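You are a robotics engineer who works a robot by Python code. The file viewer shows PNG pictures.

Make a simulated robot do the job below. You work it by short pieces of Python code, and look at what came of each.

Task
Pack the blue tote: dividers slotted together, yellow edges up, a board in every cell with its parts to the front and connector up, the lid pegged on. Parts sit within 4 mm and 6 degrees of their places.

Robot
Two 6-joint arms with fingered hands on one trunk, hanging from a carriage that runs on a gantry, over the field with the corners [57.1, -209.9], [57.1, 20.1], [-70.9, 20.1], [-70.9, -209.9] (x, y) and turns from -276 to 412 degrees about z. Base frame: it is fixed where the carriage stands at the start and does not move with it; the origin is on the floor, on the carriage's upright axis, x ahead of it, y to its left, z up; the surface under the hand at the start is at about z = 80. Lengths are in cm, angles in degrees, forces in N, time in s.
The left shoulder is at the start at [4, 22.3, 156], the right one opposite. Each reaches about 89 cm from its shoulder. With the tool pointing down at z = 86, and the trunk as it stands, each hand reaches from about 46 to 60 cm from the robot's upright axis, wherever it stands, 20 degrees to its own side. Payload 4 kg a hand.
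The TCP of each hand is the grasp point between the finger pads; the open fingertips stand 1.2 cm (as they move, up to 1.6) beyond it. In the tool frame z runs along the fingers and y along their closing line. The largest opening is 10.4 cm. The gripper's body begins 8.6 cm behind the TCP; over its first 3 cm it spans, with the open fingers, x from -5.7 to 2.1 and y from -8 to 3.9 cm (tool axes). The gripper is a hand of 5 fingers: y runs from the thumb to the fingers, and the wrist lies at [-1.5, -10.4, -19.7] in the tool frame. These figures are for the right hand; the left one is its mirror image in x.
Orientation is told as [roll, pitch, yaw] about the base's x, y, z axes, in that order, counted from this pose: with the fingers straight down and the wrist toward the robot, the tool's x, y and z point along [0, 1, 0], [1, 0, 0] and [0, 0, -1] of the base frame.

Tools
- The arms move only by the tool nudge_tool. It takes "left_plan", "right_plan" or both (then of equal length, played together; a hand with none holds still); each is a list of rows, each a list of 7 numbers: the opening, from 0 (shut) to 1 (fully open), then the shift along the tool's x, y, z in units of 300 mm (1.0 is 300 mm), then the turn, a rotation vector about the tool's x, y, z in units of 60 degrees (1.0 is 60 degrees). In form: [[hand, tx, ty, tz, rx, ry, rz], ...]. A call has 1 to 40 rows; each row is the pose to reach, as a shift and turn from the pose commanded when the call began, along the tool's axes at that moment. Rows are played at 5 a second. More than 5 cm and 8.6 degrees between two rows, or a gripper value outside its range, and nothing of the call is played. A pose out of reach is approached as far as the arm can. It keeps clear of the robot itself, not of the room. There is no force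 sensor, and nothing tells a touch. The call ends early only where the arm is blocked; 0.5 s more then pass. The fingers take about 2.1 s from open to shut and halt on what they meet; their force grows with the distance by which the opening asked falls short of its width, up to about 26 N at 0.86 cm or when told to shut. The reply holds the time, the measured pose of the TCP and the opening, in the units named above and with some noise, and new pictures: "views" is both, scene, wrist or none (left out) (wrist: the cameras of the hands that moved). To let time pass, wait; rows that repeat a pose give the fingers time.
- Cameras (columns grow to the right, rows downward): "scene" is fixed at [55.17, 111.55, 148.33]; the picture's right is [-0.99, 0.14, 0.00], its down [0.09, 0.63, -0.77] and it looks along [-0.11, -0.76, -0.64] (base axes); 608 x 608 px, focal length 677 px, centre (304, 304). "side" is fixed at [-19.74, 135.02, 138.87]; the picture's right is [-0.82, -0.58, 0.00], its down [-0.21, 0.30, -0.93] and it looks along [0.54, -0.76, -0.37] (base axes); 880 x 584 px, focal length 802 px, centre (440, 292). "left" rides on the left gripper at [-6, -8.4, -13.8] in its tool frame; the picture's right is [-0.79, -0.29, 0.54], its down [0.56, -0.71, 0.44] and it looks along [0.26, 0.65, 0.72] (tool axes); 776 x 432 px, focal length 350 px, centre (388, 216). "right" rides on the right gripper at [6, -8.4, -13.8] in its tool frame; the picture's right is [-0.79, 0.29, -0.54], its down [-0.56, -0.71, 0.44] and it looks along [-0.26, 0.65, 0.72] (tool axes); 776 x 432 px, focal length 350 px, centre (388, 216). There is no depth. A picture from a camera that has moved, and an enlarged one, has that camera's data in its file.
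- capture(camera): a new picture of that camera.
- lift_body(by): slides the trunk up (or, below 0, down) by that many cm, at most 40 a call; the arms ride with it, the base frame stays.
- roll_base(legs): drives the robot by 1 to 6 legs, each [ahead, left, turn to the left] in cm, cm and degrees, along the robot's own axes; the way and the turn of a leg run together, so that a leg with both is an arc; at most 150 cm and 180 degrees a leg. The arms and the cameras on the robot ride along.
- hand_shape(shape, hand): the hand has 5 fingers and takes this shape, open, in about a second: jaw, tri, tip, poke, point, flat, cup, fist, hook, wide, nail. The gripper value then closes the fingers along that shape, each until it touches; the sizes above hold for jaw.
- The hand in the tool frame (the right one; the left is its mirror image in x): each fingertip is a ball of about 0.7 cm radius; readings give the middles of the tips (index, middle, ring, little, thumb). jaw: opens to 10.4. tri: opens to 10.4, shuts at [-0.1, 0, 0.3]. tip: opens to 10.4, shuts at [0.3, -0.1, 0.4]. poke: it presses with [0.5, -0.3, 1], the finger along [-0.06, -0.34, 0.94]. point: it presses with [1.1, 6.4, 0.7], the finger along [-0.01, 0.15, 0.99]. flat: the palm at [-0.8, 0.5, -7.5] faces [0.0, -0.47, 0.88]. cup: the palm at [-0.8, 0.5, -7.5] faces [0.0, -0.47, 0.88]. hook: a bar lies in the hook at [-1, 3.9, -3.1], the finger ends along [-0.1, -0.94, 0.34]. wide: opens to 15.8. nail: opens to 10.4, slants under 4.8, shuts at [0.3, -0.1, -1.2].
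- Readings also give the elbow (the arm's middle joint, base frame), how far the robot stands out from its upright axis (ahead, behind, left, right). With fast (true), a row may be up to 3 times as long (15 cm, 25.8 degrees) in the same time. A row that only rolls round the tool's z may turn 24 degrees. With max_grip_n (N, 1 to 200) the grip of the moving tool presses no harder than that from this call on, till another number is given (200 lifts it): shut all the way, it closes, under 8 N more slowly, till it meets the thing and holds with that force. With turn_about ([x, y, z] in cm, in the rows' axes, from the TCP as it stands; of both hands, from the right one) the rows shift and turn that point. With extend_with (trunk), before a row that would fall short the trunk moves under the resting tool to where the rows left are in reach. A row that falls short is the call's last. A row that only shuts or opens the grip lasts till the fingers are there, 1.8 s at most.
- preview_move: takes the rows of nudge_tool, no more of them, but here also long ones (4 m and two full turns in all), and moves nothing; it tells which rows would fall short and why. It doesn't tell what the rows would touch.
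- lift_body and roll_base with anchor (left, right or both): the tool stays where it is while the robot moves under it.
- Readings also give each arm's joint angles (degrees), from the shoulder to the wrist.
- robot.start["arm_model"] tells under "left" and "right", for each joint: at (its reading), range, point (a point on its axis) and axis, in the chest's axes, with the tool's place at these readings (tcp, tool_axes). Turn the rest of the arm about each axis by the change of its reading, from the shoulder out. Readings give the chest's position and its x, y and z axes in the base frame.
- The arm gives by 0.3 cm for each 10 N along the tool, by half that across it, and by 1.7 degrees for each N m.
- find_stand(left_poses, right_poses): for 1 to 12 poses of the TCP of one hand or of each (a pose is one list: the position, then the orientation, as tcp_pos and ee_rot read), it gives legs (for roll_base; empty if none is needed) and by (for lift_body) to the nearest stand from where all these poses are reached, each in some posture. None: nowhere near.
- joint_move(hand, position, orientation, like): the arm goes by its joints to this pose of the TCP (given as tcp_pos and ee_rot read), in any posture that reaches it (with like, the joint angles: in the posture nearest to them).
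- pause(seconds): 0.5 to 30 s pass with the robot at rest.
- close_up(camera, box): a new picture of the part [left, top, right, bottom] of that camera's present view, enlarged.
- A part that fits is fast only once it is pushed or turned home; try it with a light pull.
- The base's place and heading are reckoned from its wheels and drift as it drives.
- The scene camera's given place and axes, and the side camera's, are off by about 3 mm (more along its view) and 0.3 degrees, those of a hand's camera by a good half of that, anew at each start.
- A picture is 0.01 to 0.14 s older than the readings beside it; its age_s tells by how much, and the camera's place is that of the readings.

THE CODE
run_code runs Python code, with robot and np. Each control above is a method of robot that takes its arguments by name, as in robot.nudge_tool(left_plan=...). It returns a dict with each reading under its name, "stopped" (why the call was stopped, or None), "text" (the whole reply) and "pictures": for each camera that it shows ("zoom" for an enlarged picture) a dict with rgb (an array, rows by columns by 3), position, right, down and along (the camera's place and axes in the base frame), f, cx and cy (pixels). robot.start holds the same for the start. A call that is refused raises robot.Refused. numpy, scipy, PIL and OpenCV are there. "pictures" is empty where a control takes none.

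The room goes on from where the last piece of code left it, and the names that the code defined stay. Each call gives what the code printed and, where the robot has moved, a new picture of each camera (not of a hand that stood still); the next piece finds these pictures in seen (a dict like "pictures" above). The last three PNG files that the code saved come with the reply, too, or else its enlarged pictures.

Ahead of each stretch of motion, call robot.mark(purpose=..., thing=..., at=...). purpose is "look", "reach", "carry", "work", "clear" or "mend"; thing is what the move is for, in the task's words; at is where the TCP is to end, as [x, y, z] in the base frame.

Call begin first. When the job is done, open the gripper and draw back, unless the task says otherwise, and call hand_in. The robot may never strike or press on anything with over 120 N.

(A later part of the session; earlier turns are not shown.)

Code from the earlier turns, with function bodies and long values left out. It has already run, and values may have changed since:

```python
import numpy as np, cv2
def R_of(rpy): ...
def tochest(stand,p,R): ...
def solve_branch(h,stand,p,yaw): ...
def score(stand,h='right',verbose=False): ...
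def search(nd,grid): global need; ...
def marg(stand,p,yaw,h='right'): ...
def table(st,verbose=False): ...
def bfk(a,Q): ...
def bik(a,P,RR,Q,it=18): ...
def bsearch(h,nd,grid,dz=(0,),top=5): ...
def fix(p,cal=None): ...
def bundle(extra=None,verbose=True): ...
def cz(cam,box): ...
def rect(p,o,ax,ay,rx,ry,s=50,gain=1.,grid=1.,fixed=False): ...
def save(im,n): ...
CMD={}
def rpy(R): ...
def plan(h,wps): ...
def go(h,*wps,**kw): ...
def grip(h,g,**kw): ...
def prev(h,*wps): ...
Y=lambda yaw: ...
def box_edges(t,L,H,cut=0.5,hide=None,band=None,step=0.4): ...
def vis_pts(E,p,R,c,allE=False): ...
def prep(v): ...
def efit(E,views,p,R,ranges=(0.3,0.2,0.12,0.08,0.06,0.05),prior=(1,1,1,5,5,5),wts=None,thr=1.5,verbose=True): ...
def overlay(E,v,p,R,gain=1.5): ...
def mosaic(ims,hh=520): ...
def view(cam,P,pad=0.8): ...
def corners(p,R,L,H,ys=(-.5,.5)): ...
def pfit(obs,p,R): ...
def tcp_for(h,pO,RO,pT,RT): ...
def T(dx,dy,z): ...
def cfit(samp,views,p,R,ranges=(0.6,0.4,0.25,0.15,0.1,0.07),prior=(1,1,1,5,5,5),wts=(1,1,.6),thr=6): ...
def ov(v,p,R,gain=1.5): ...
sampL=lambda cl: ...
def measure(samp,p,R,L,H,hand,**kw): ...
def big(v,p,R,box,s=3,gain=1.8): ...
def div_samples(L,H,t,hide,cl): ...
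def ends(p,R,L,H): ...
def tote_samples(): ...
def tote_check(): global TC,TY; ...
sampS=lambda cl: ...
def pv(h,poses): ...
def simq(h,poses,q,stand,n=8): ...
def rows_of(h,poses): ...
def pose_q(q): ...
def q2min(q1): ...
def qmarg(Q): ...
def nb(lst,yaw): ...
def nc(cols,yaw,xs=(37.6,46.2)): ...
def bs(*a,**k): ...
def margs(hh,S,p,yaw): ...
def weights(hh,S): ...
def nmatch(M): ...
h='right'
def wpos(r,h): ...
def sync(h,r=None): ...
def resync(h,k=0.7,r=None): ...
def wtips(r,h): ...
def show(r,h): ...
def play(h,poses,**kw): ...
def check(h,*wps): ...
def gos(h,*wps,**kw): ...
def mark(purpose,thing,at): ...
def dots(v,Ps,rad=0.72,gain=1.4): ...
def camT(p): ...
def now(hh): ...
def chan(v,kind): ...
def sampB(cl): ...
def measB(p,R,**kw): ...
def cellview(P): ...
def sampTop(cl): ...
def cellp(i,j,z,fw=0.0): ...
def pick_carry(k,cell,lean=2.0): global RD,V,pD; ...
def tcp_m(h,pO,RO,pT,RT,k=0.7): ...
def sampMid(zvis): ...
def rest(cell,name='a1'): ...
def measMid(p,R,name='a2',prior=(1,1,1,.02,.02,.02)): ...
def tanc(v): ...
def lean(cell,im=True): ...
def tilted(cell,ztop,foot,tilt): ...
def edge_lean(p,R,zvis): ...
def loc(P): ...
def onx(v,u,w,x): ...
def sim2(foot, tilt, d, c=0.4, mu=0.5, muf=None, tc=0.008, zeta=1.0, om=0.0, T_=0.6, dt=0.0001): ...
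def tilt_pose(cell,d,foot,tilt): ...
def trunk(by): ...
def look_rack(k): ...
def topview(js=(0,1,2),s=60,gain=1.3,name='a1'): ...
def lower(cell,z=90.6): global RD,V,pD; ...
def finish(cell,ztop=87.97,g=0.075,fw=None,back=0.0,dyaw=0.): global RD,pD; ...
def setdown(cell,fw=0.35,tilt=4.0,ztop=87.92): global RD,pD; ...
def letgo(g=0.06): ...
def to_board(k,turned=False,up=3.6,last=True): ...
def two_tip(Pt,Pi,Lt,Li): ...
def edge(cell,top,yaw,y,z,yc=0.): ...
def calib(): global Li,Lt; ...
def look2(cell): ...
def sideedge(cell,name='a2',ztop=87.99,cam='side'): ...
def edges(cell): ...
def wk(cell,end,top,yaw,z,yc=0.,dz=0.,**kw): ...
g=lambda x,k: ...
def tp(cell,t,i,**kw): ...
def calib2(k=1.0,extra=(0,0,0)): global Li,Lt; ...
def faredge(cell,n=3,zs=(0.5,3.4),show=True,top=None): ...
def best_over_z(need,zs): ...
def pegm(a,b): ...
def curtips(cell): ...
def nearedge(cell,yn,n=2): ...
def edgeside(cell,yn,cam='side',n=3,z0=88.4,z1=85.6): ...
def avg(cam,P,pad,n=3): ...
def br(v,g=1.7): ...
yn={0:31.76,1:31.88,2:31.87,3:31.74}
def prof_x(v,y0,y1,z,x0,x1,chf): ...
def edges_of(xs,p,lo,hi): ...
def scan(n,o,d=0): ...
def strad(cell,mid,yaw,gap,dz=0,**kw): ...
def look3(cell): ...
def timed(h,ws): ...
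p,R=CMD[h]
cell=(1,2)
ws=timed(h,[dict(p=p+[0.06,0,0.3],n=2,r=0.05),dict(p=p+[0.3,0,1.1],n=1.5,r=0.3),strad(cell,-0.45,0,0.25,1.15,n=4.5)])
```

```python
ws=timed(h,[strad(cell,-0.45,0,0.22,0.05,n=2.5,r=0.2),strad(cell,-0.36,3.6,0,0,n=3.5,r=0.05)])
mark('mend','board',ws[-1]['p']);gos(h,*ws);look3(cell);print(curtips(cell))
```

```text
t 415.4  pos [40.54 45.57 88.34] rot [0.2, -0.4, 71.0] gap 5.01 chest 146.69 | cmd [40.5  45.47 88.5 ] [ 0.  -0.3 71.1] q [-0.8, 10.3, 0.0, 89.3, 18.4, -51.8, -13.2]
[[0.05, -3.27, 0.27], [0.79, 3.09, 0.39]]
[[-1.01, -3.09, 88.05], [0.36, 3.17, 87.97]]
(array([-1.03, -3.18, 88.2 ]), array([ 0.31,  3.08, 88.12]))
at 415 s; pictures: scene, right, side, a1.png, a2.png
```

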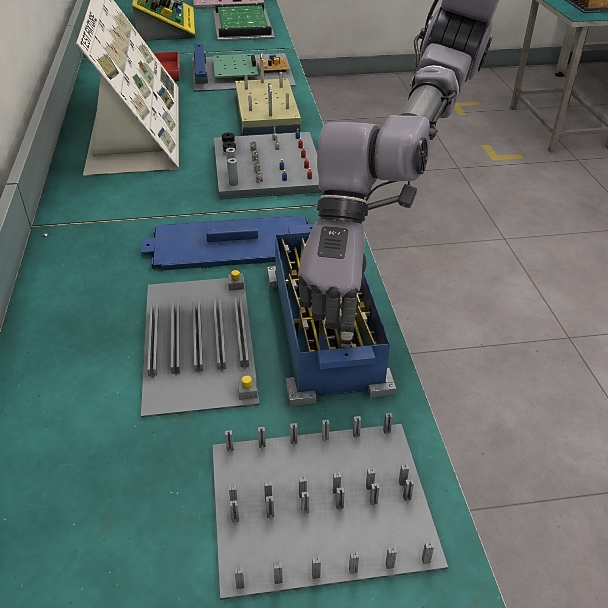

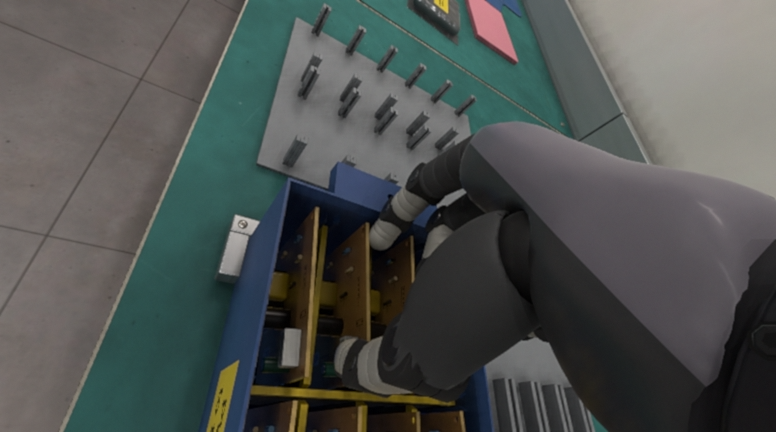

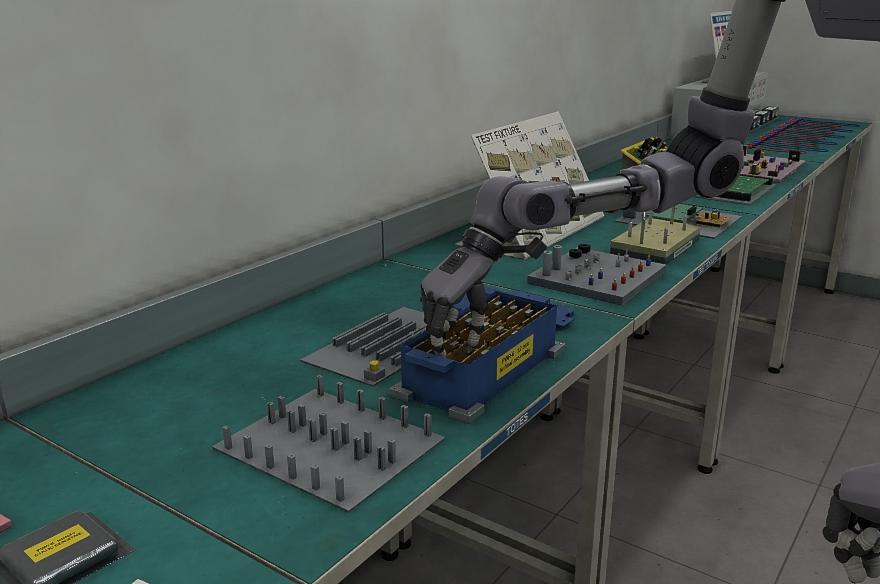

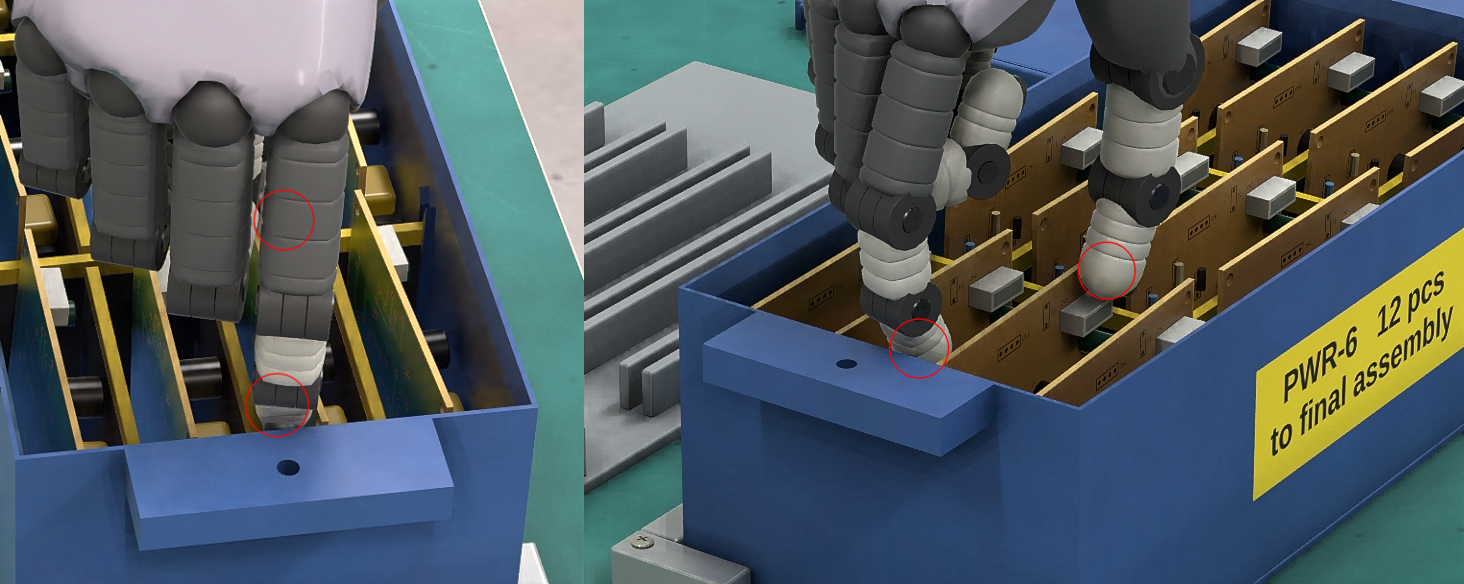

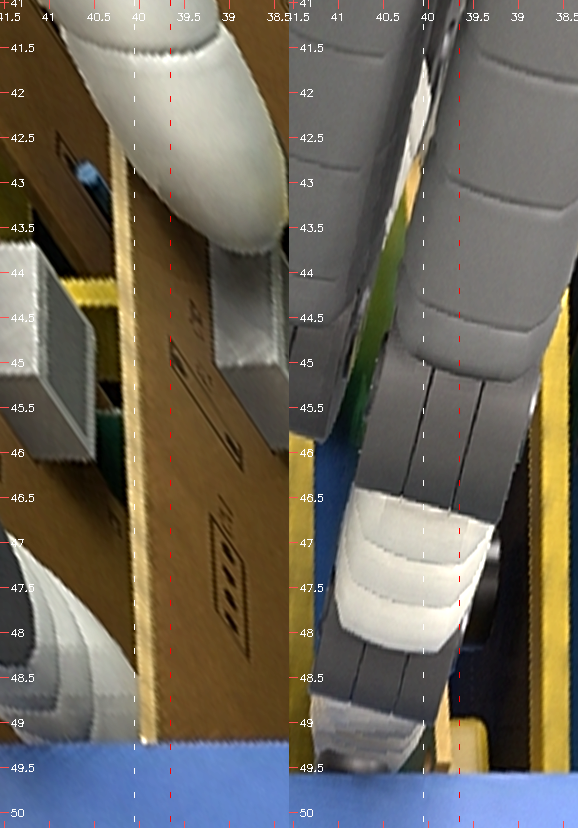

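```python
def twist(c,mid=-0.36,yaw=4.2,top=-0.45,travel=3):
    return [strad(c,top,0,0.22,1.1,n=travel,r=0.35),strad(c,top,0,0.22,0.05,n=2.5,r=0.2),strad(c,mid,yaw,0,0,n=3.5,r=0.01)]
def off(c,mid=-0.36,yaw=4.2): return [strad(c,mid+0.02,yaw,0.06,0.15,n=1.2,r=0.05),strad(c,mid+0.02,yaw,0.15,1.15,n=2,r=0.35)]
ws=[strad((1,2),-0.355,4.2,0,0,n=1.5,r=0.0)]+off((1,2))+twist((2,2))+off((2,2))
cell=(3,2);ws+=[tp(cell,[-0.68,-3.25,89.35],[-0.08,3.05,89.1],n=3)]
ws=timed(h,ws);mark('mend','board',ws[-1]['p'])
ps=plan(h,ws);print(len(ps))
gos(h,*ws);look3(cell);print(curtips(cell))
save(np.hstack([sideedge((1,2))[:828],sideedge((1,2),cam='scene')[:828],sideedge((2,2))[:828],sideedge((2,2),cam='scene')[:828]]),'a3')
```

```text
22
t 420.3  pos [46.45 45.52 89.47] rot [-0.2, 1.3, 78.0] gap 5.01 chest 146.69 | cmd [46.28 45.49 89.56] [-0.1  1.2 77.6] q [6.5, 17.9, 0.0, 82.0, 31.3, -55.2, -24.0]
[[0.05, -3.27, 0.27], [0.79, 3.09, 0.39]]
[[-0.52, -3.27, 89.27], [0.08, 3.1, 89.01]]
(array([-0.68, -3.28, 89.35]), array([-0.08,  3.08, 89.1 ]))
at 420 s; pictures: scene, right, side, a1.png, a2.png, a3.png
```

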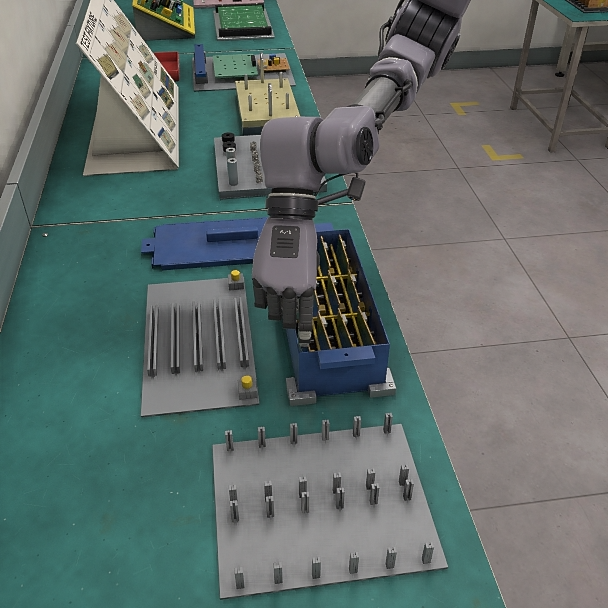

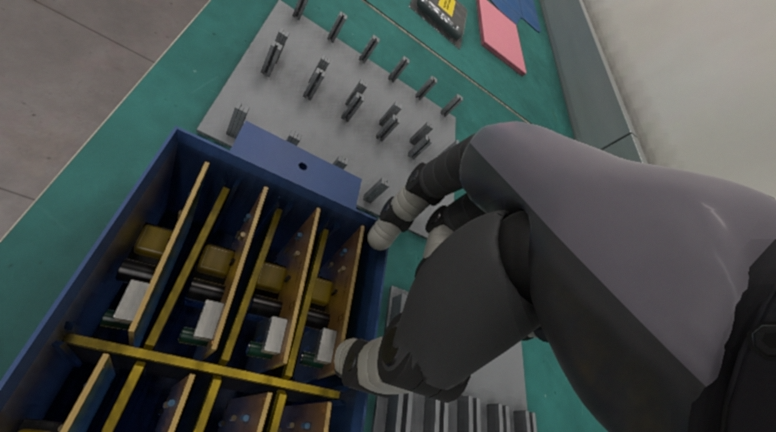

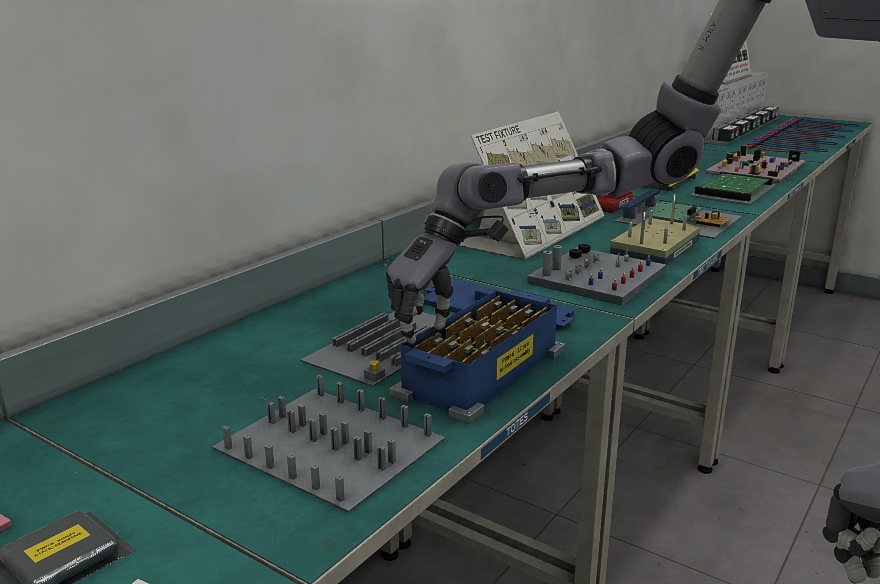

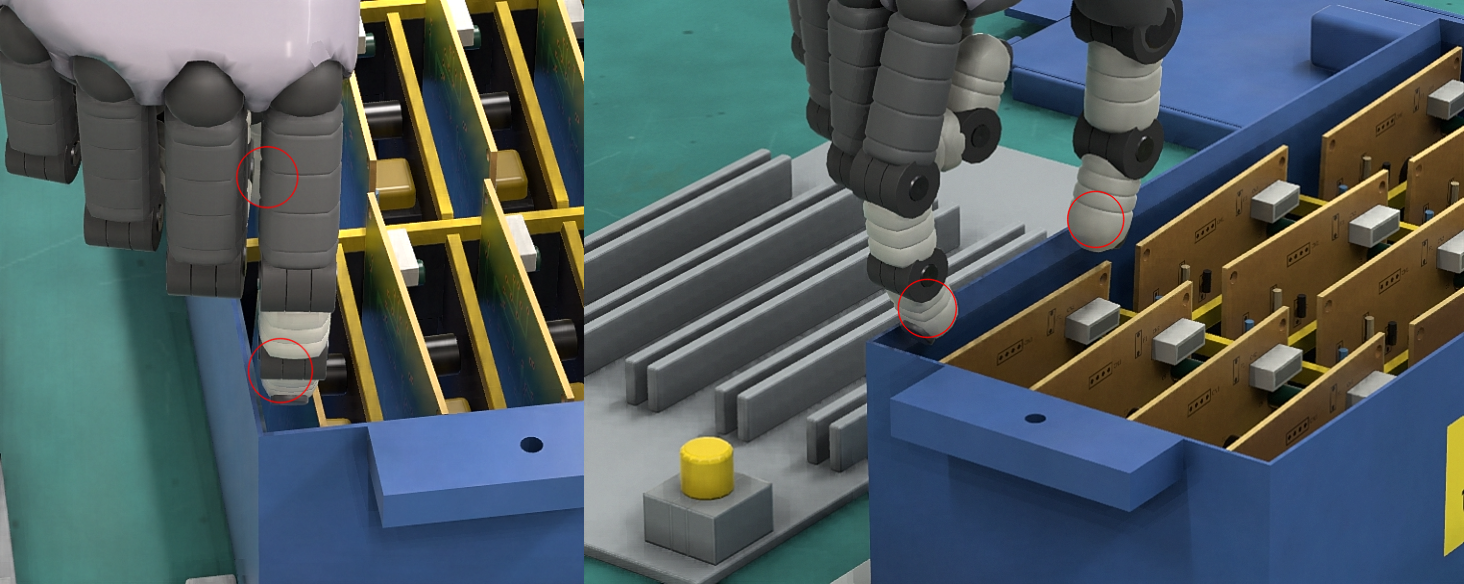

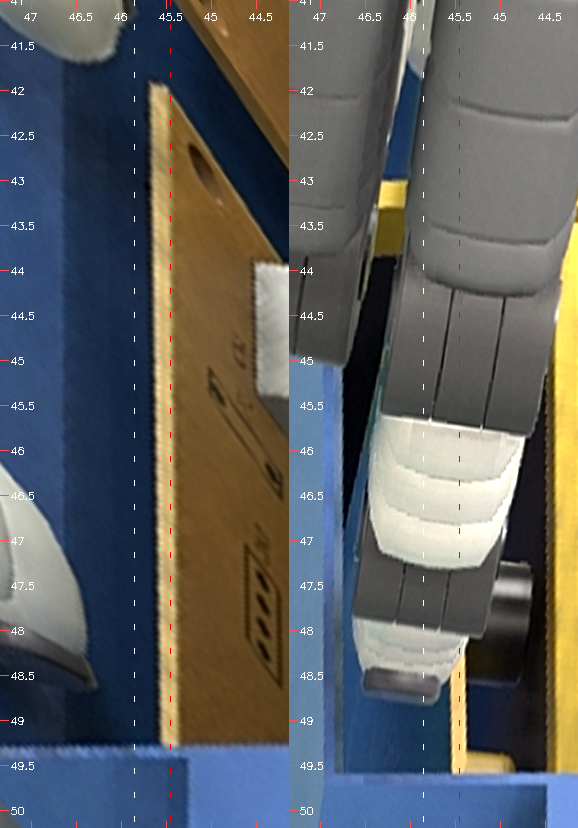

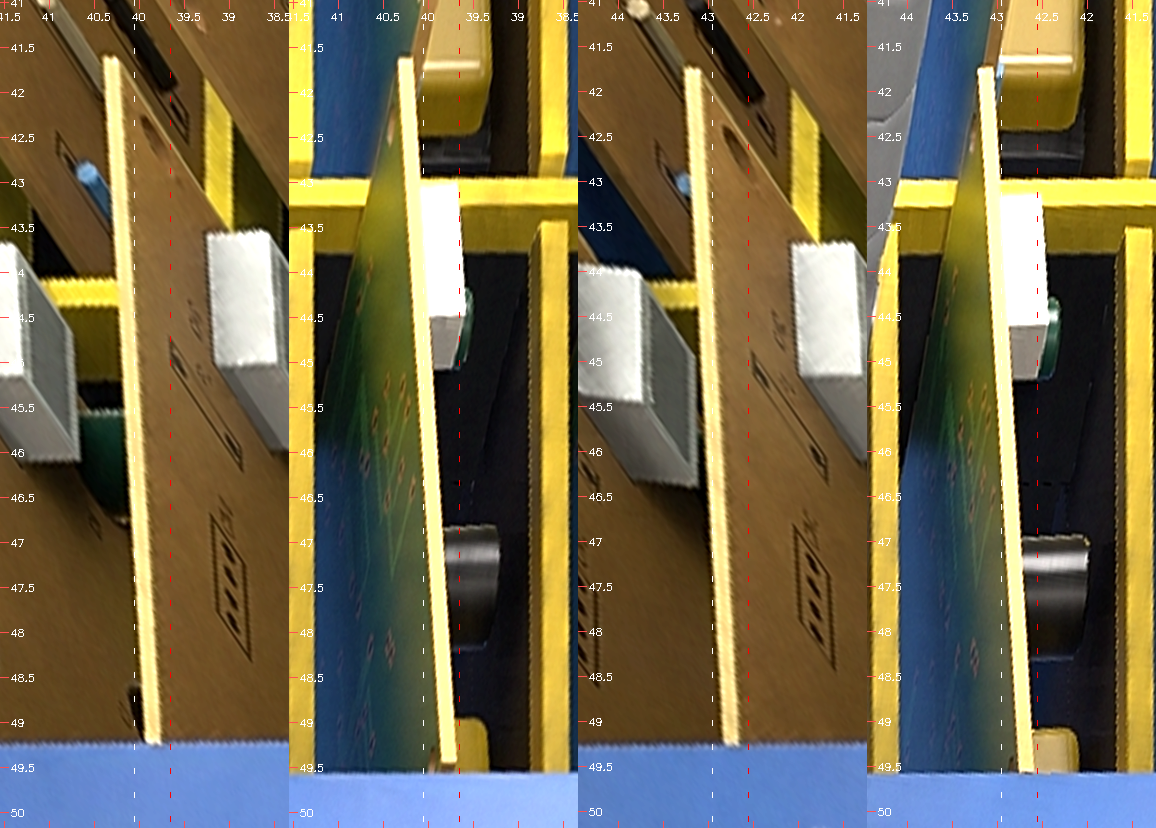

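```python
ws=timed(h,[tp(cell,[-0.66,-3.25,88.88],[-0.07,3.05,88.62],n=2,r=0.05),tp(cell,[-0.66,-3.25,88.56],[-0.08,3.05,88.29],n=1.7,r=0.02),tp(cell,[-0.32,-3.25,88.59],[-0.16,3.1,88.32],n=3)])
mark('mend','board',ws[-1]['p']);gos(h,*ws);look3(cell);print(curtips(cell))
```

```text
t 422.5  pos [46.53 45.72 88.98] rot [-0.4, 1.3, 81.5] gap 4.82 chest 146.69 | cmd [46.42 45.54 88.79] [-0.2  1.3 81.6] q [7.8, 18.3, 0.0, 79.7, 34.6, -55.8, -29.5]
[[0.05, -3.27, 0.27], [0.81, 3.11, 0.5]]
[[-0.24, -3.11, 88.78], [-0.05, 3.31, 88.4]]
(array([-0.32, -3.27, 88.59]), array([-0.16,  3.12, 88.32]))
at 422 s; pictures: scene, right, side, a1.png, a2.png
```

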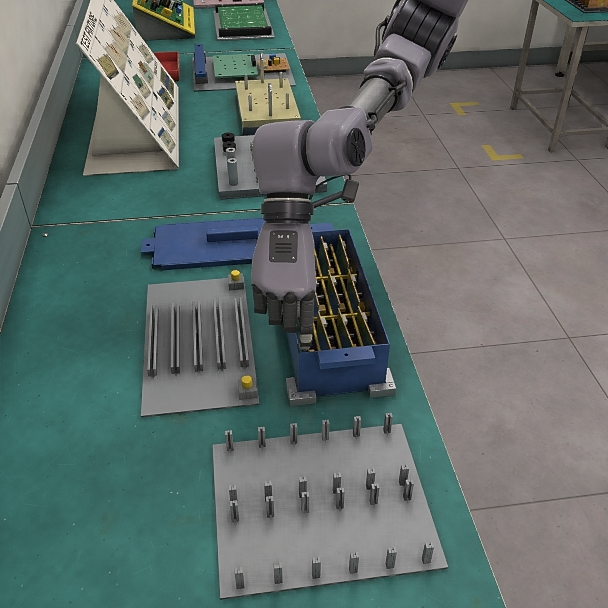

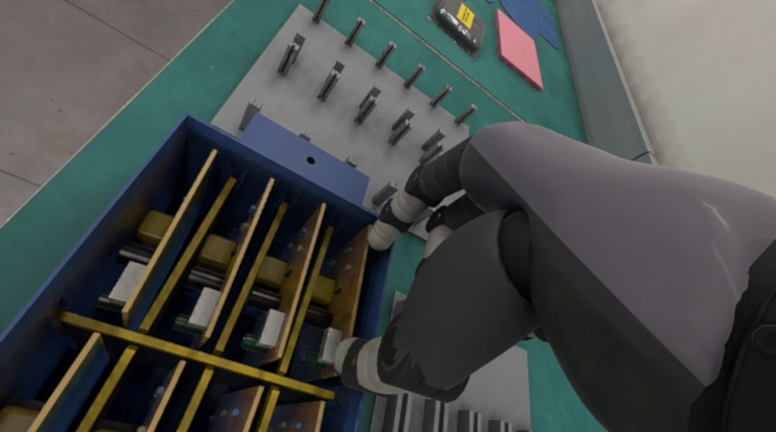

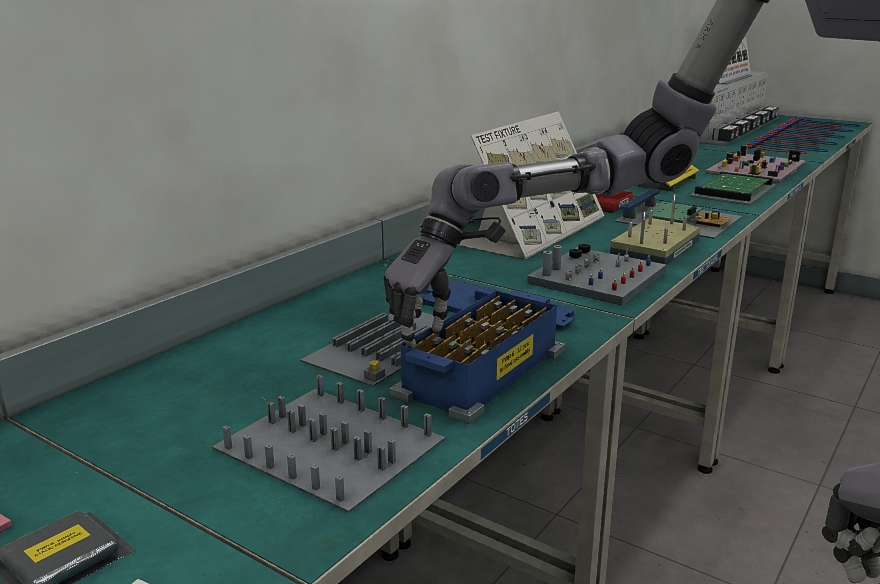

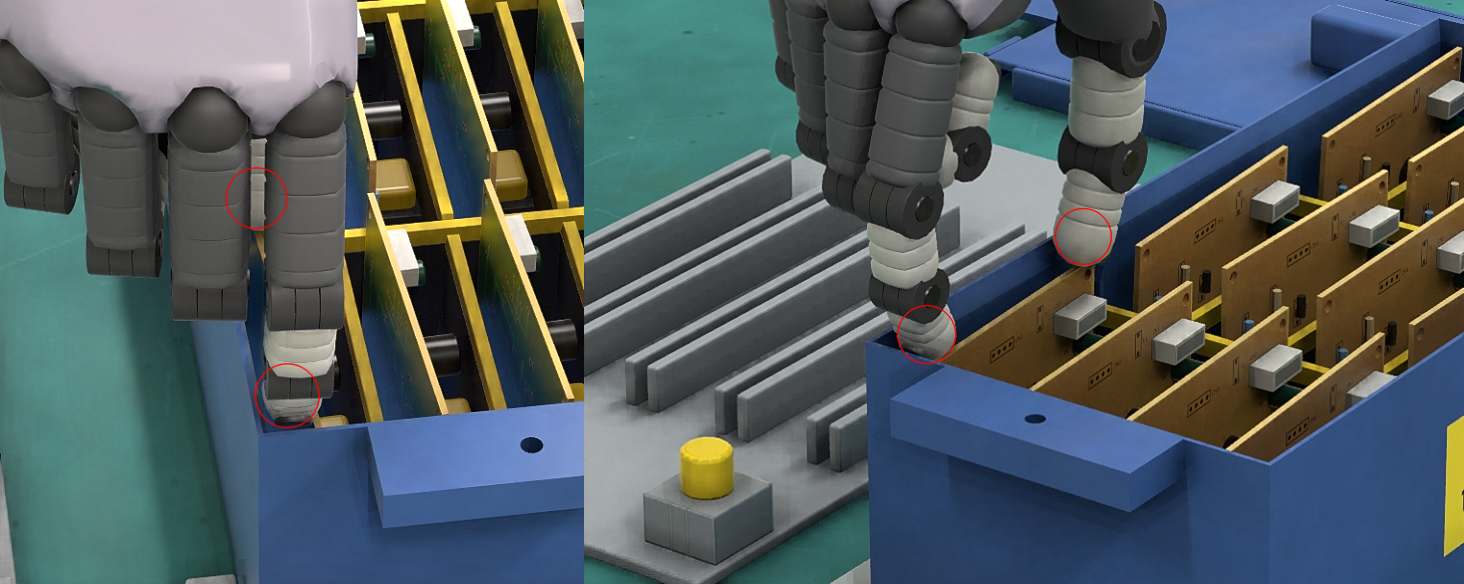

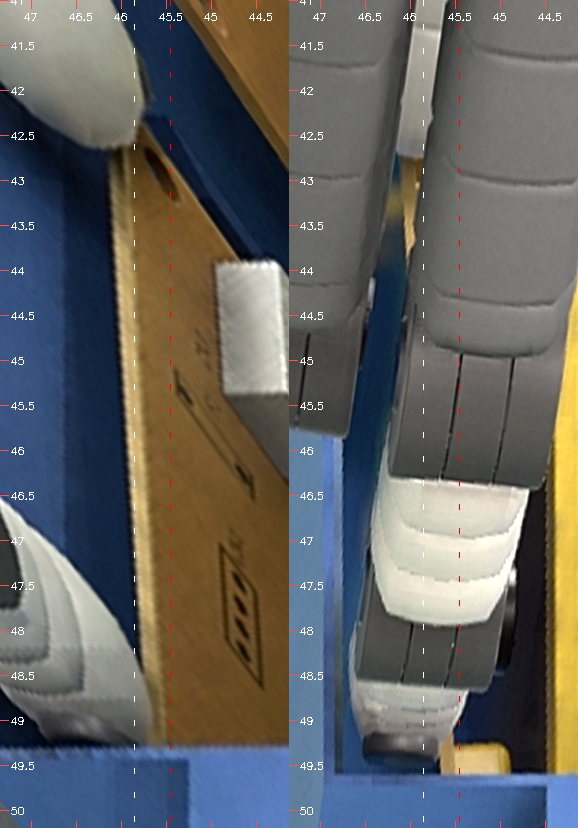

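```python
p,R=CMD[h]
ws=[dict(p=p+[0.07,0,0.3],n=2.5,r=0.05),dict(p=p+[0.1,-0.1,1.1],n=1.7,r=0.3)]
ws+=twist((2,1),travel=4.5)+off((2,1))+twist((1,1))+off((1,1))
c=(0,1);ws+=[strad(c,-0.38,0,0.14,1.1,n=3,r=0.35),strad(c,-0.38,0,0.14,0.05,n=2.5,r=0.2),strad(c,-0.33,3.9,0,0,n=3.5,r=0.01)]+off(c,-0.33,3.9)
cell=(1,0);ws+=[tp(cell,[-0.73,-3.2,89.35],[0.02,3.1,89.08],n=4.5)]
ws=timed(h,ws);mark('mend','board',ws[-1]['p'])
print(len(plan(h,ws)))
gos(h,*ws);look3(cell);print(curtips(cell))
for c in [(i,j) for j in (1,2) for i in range(4)]: _=lean(c)
```

```text
49
t 430.8  pos [37.6  36.61 88.47] rot [-0.1, -0.5, 70.9] gap 4.98 chest 146.69 | cmd [37.64 36.64 88.51] [ 0.  -0.4 70.7] q [-17.0, 16.0, 0.0, 102.8, 20.5, -48.2, -8.7]
t 433.1  pos [40.66 28.09 89.44] rot [-0.1, 1.2, 76.5] gap 4.98 chest 146.69 | cmd [40.54 27.88 89.55] [-0.2  1.4 76.3] q [-28.7, 34.6, 0.0, 106.7, 36.3, -39.8, -9.0]
[[0.05, -3.27, 0.27], [0.82, 3.08, 0.44]]
[[-0.63, -3.03, 89.24], [0.1, 3.32, 88.93]]
(array([-0.73, -3.22, 89.35]), array([ 0.02,  3.12, 89.08]))
(0, 1) {'top': -0.42, 'y': 0.12, 'yaw': 2.38, 'lean_edge': 12.09, 'lean_corner': 12.54, 'lean_from_top': 0.51}
(1, 1) {'top': -0.42, 'y': 0.02, 'yaw': 2.89, 'lean_edge': 13.58, 'lean_corner': 9.47, 'lean_from_top': 0.43}
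(2, 1) {'top': -0.45, 'y': -0.06, 'yaw': 2.3, 'lean_edge': 9.84, 'lean_corner': 4.98, 'lean_from_top': 0.92}
(3, 1) {'top': -0.49, 'y': 0.04, 'yaw': 3.86, 'lean_edge': 9.13, 'lean_corner': 4.03, 'lean_from_top': 1.51}
(0, 2) {'top': -0.37, 'y': -0.06, 'yaw': 3.7, 'lean_edge': -4.72, 'lean_corner': 3.3, 'lean_from_top': -0.25}
(1, 2) {'top': -0.43, 'y': -0.0, 'yaw': 3.49, 'lean_edge': -2.59, 'lean_corner': 9.59, 'lean_from_top': 0.55}
(2, 2) {'top': -0.43, 'y': 0.1, 'yaw': 3.25, 'lean_edge': -5.01, 'lean_corner': 9.26, 'lean_from_top': 0.62}
(3, 2) {'top': -0.41, 'y': 0.12, 'yaw': 4.17, 'lean_edge': 1.79, 'lean_corner': 9.16, 'lean_from_top': 0.28}
at 433 s; pictures: scene, right, side, a1.png, a2.png
```

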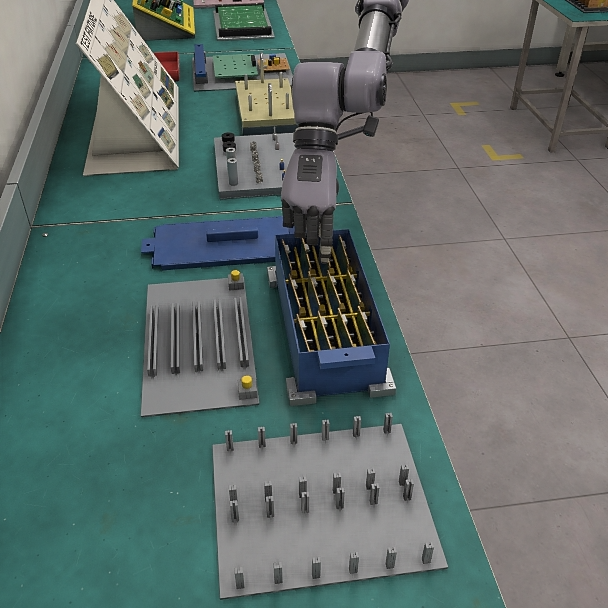

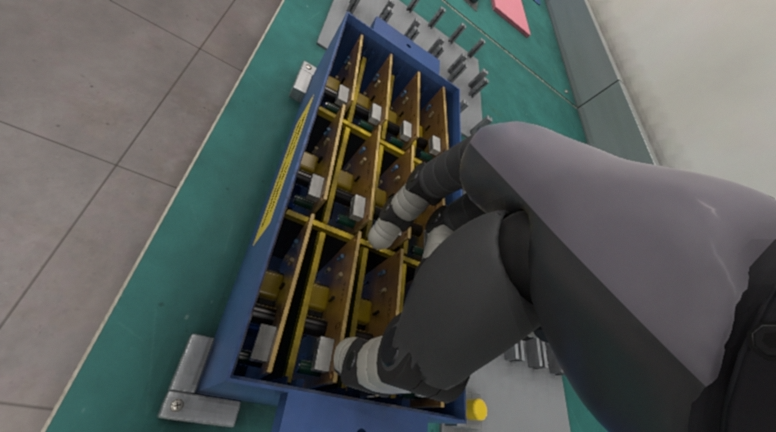

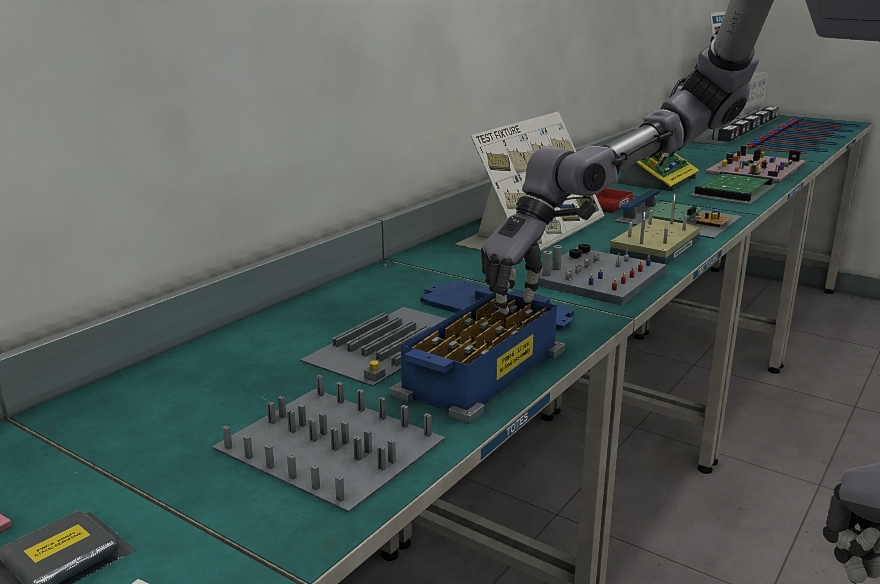

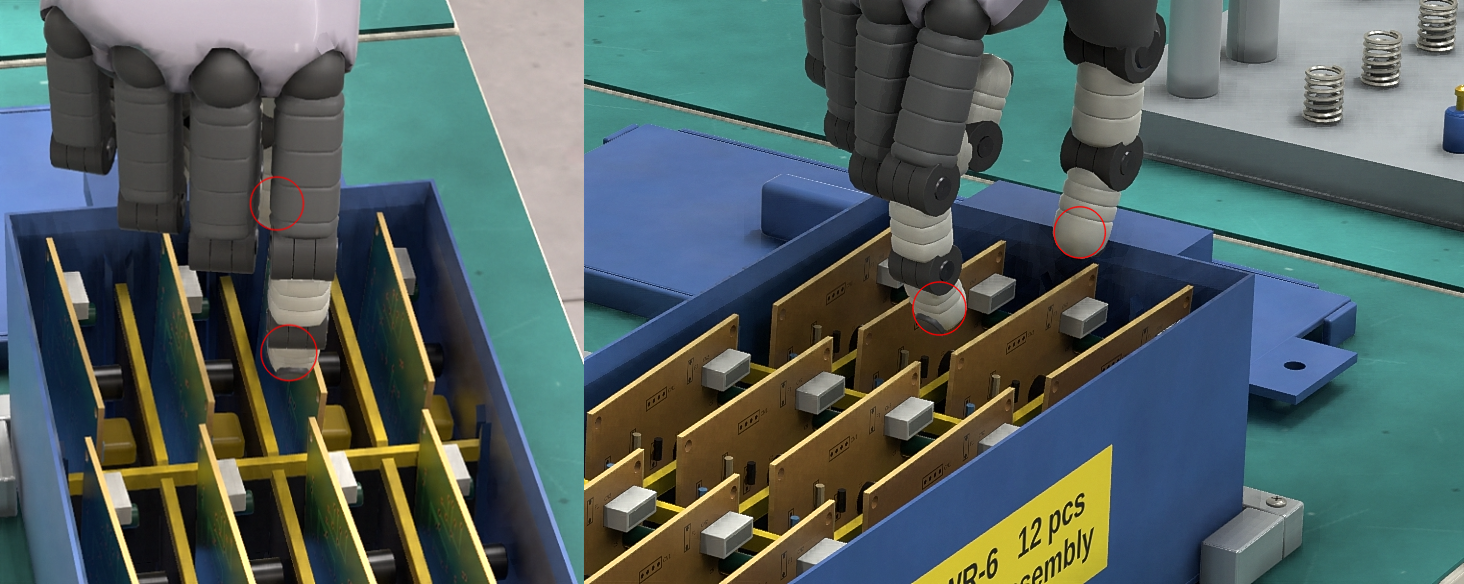

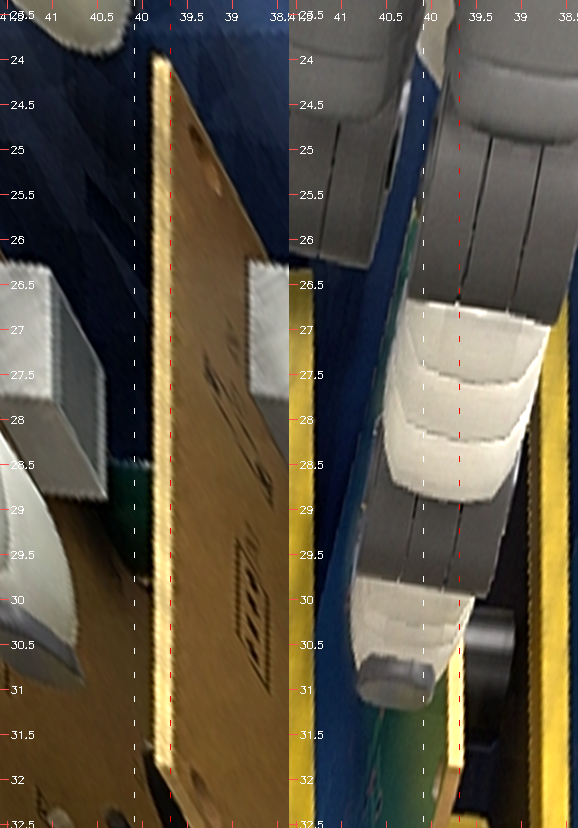

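```python
ws=timed(h,[tp(cell,[-0.73,-3.3,88.88],[-0.02,3.0,88.62],n=2,r=0.05),tp(cell,[-0.73,-3.3,88.55],[-0.04,3.0,88.28],n=1.7,r=0.02),tp(cell,[-0.29,-3.3,88.58],[-0.06,3.05,88.31],n=3.5)])
mark('mend','board',ws[-1]['p']);gos(h,*ws);look3(cell);print(curtips(cell))
save(np.hstack([edgeside((1,0),31.88)]+[nearedge((i,1),40.66+dy,3)[:640,30:395] for i,dy in ((0,0.12),(1,0.02),(2,-0.06))]),'a3')
```

```text
t 435.3  pos [40.95 28.12 89.01] rot [-0.4, 1.4, 81.0] gap 4.76 chest 146.69 | cmd [40.72 27.84 88.78] [-0.2  1.3 81. ] q [-27.7, 35.5, 0.0, 105.4, 41.5, -40.5, -16.4]
[[0.05, -3.27, 0.27], [0.8, 3.04, 0.46]]
[[-0.09, -3.05, 88.82], [0.16, 3.29, 88.47]]
(array([-0.29, -3.32, 88.58]), array([-0.06,  3.07, 88.31]))
at 435 s; pictures: scene, right, side, a1.png, a2.png, a3.png
```

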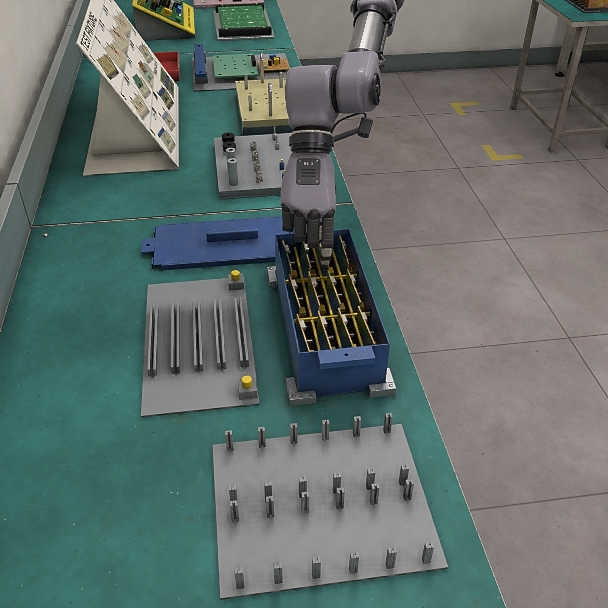

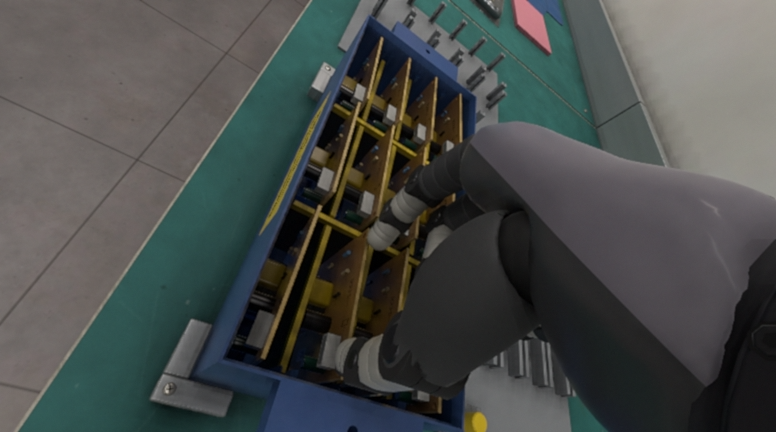

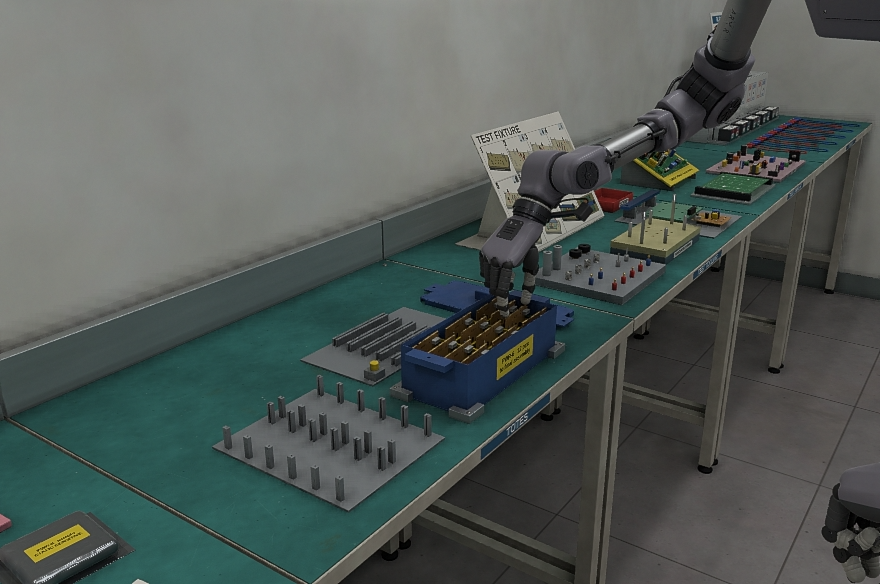

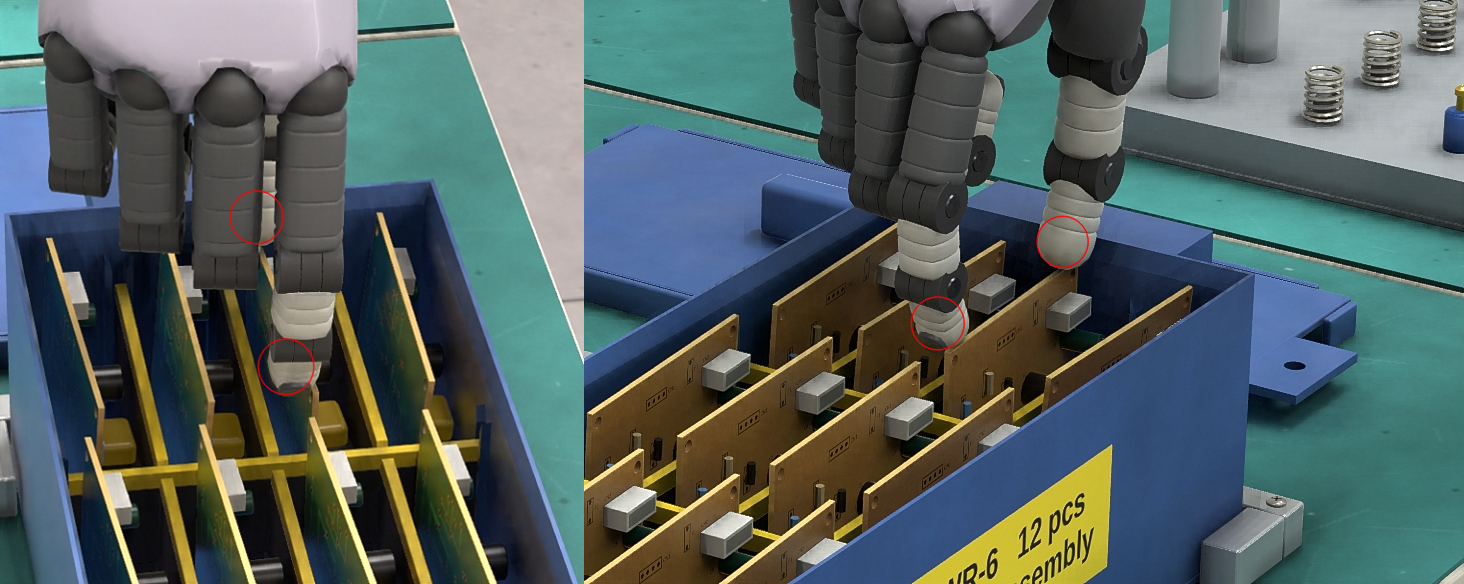

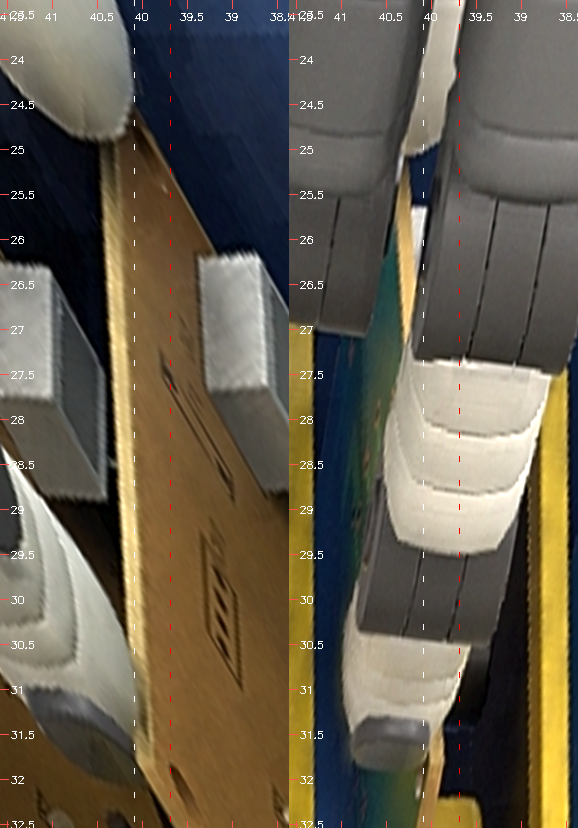

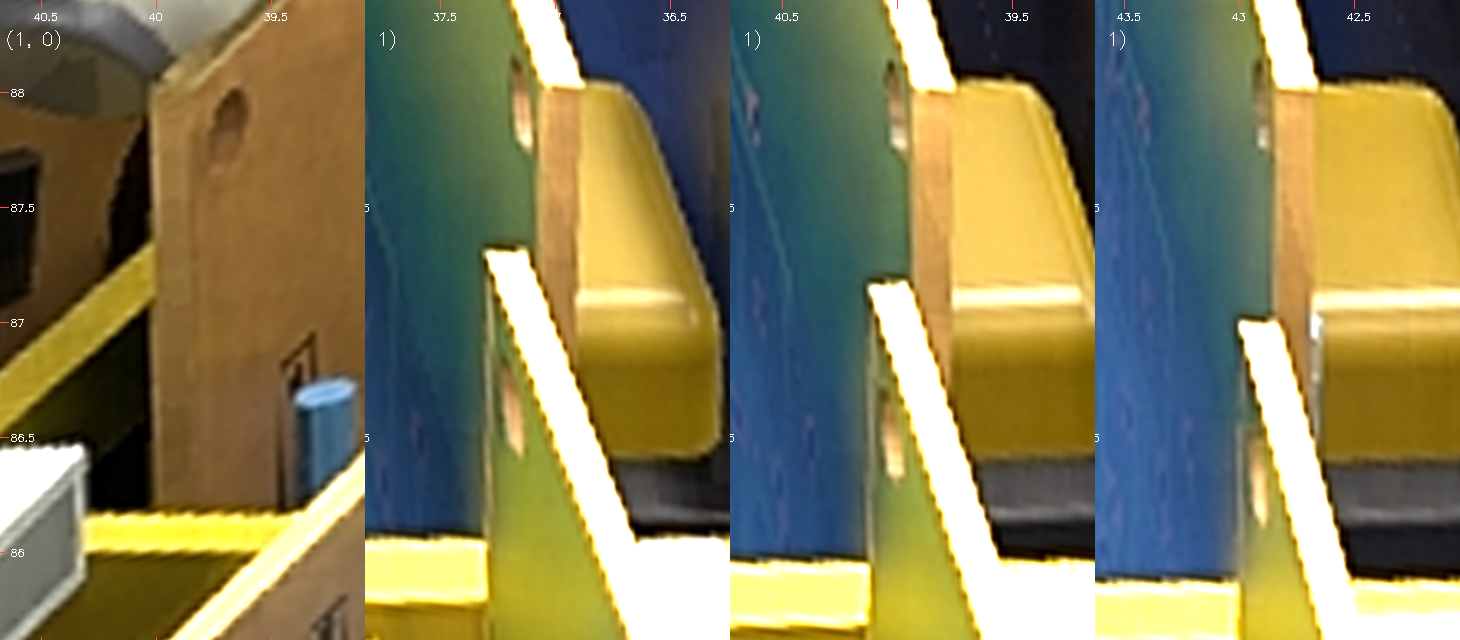

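```python
p,R=CMD[h];c=(2,0)
ws=[dict(p=p+[0.07,0,0.3],n=2.5,r=0.05),dict(p=p+[0.12,0,1.1],n=1.7,r=0.3)]+twist(c,mid=-0.5,yaw=4.3,top=-0.62)+off(c,-0.5,4.3)
ws+=[dict(p=[46.5,24.5,91.6],R=R_of([0,-1,78]),v=2.2,r=1.0)]
ws=timed(h,ws);mark('mend','board',ws[-1]['p'])
gos(h,*ws)
save(np.hstack([x[:828] for x in [sideedge((1,0)),sideedge((1,0),cam='scene'),sideedge((2,0)),sideedge((2,0),cam='scene')]]),'a2')
save(np.hstack([edgeside((i,0),yn[i]) for i in range(4)]),'a3')
for c in [(i,0) for i in range(3)]: _=lean(c)
```

```text
t 440.0  pos [46.57 24.59 91.53] rot [0.0, -0.8, 78.0] gap 5.01 chest 146.69 | cmd [46.5 24.5 91.6] [ 0. -1. 78.] q [-33.7, 50.8, 0.0, 103.1, 53.3, -27.6, -11.9]
(0, 0) {'top': -0.74, 'y': -0.06, 'yaw': -0.47, 'lean_edge': 7.51, 'lean_corner': 8.24, 'lean_from_top': 5.2}
(1, 0) {'top': -0.44, 'y': 0.02, 'yaw': 3.29, 'lean_edge': 12.02, 'lean_corner': 11.15, 'lean_from_top': 0.71}
(2, 0) {'top': -0.59, 'y': -0.0, 'yaw': 2.53, 'lean_edge': 12.65, 'lean_corner': 14.48, 'lean_from_top': 3.08}
at 440 s; pictures: scene, right, side, a2.png, a3.png
```

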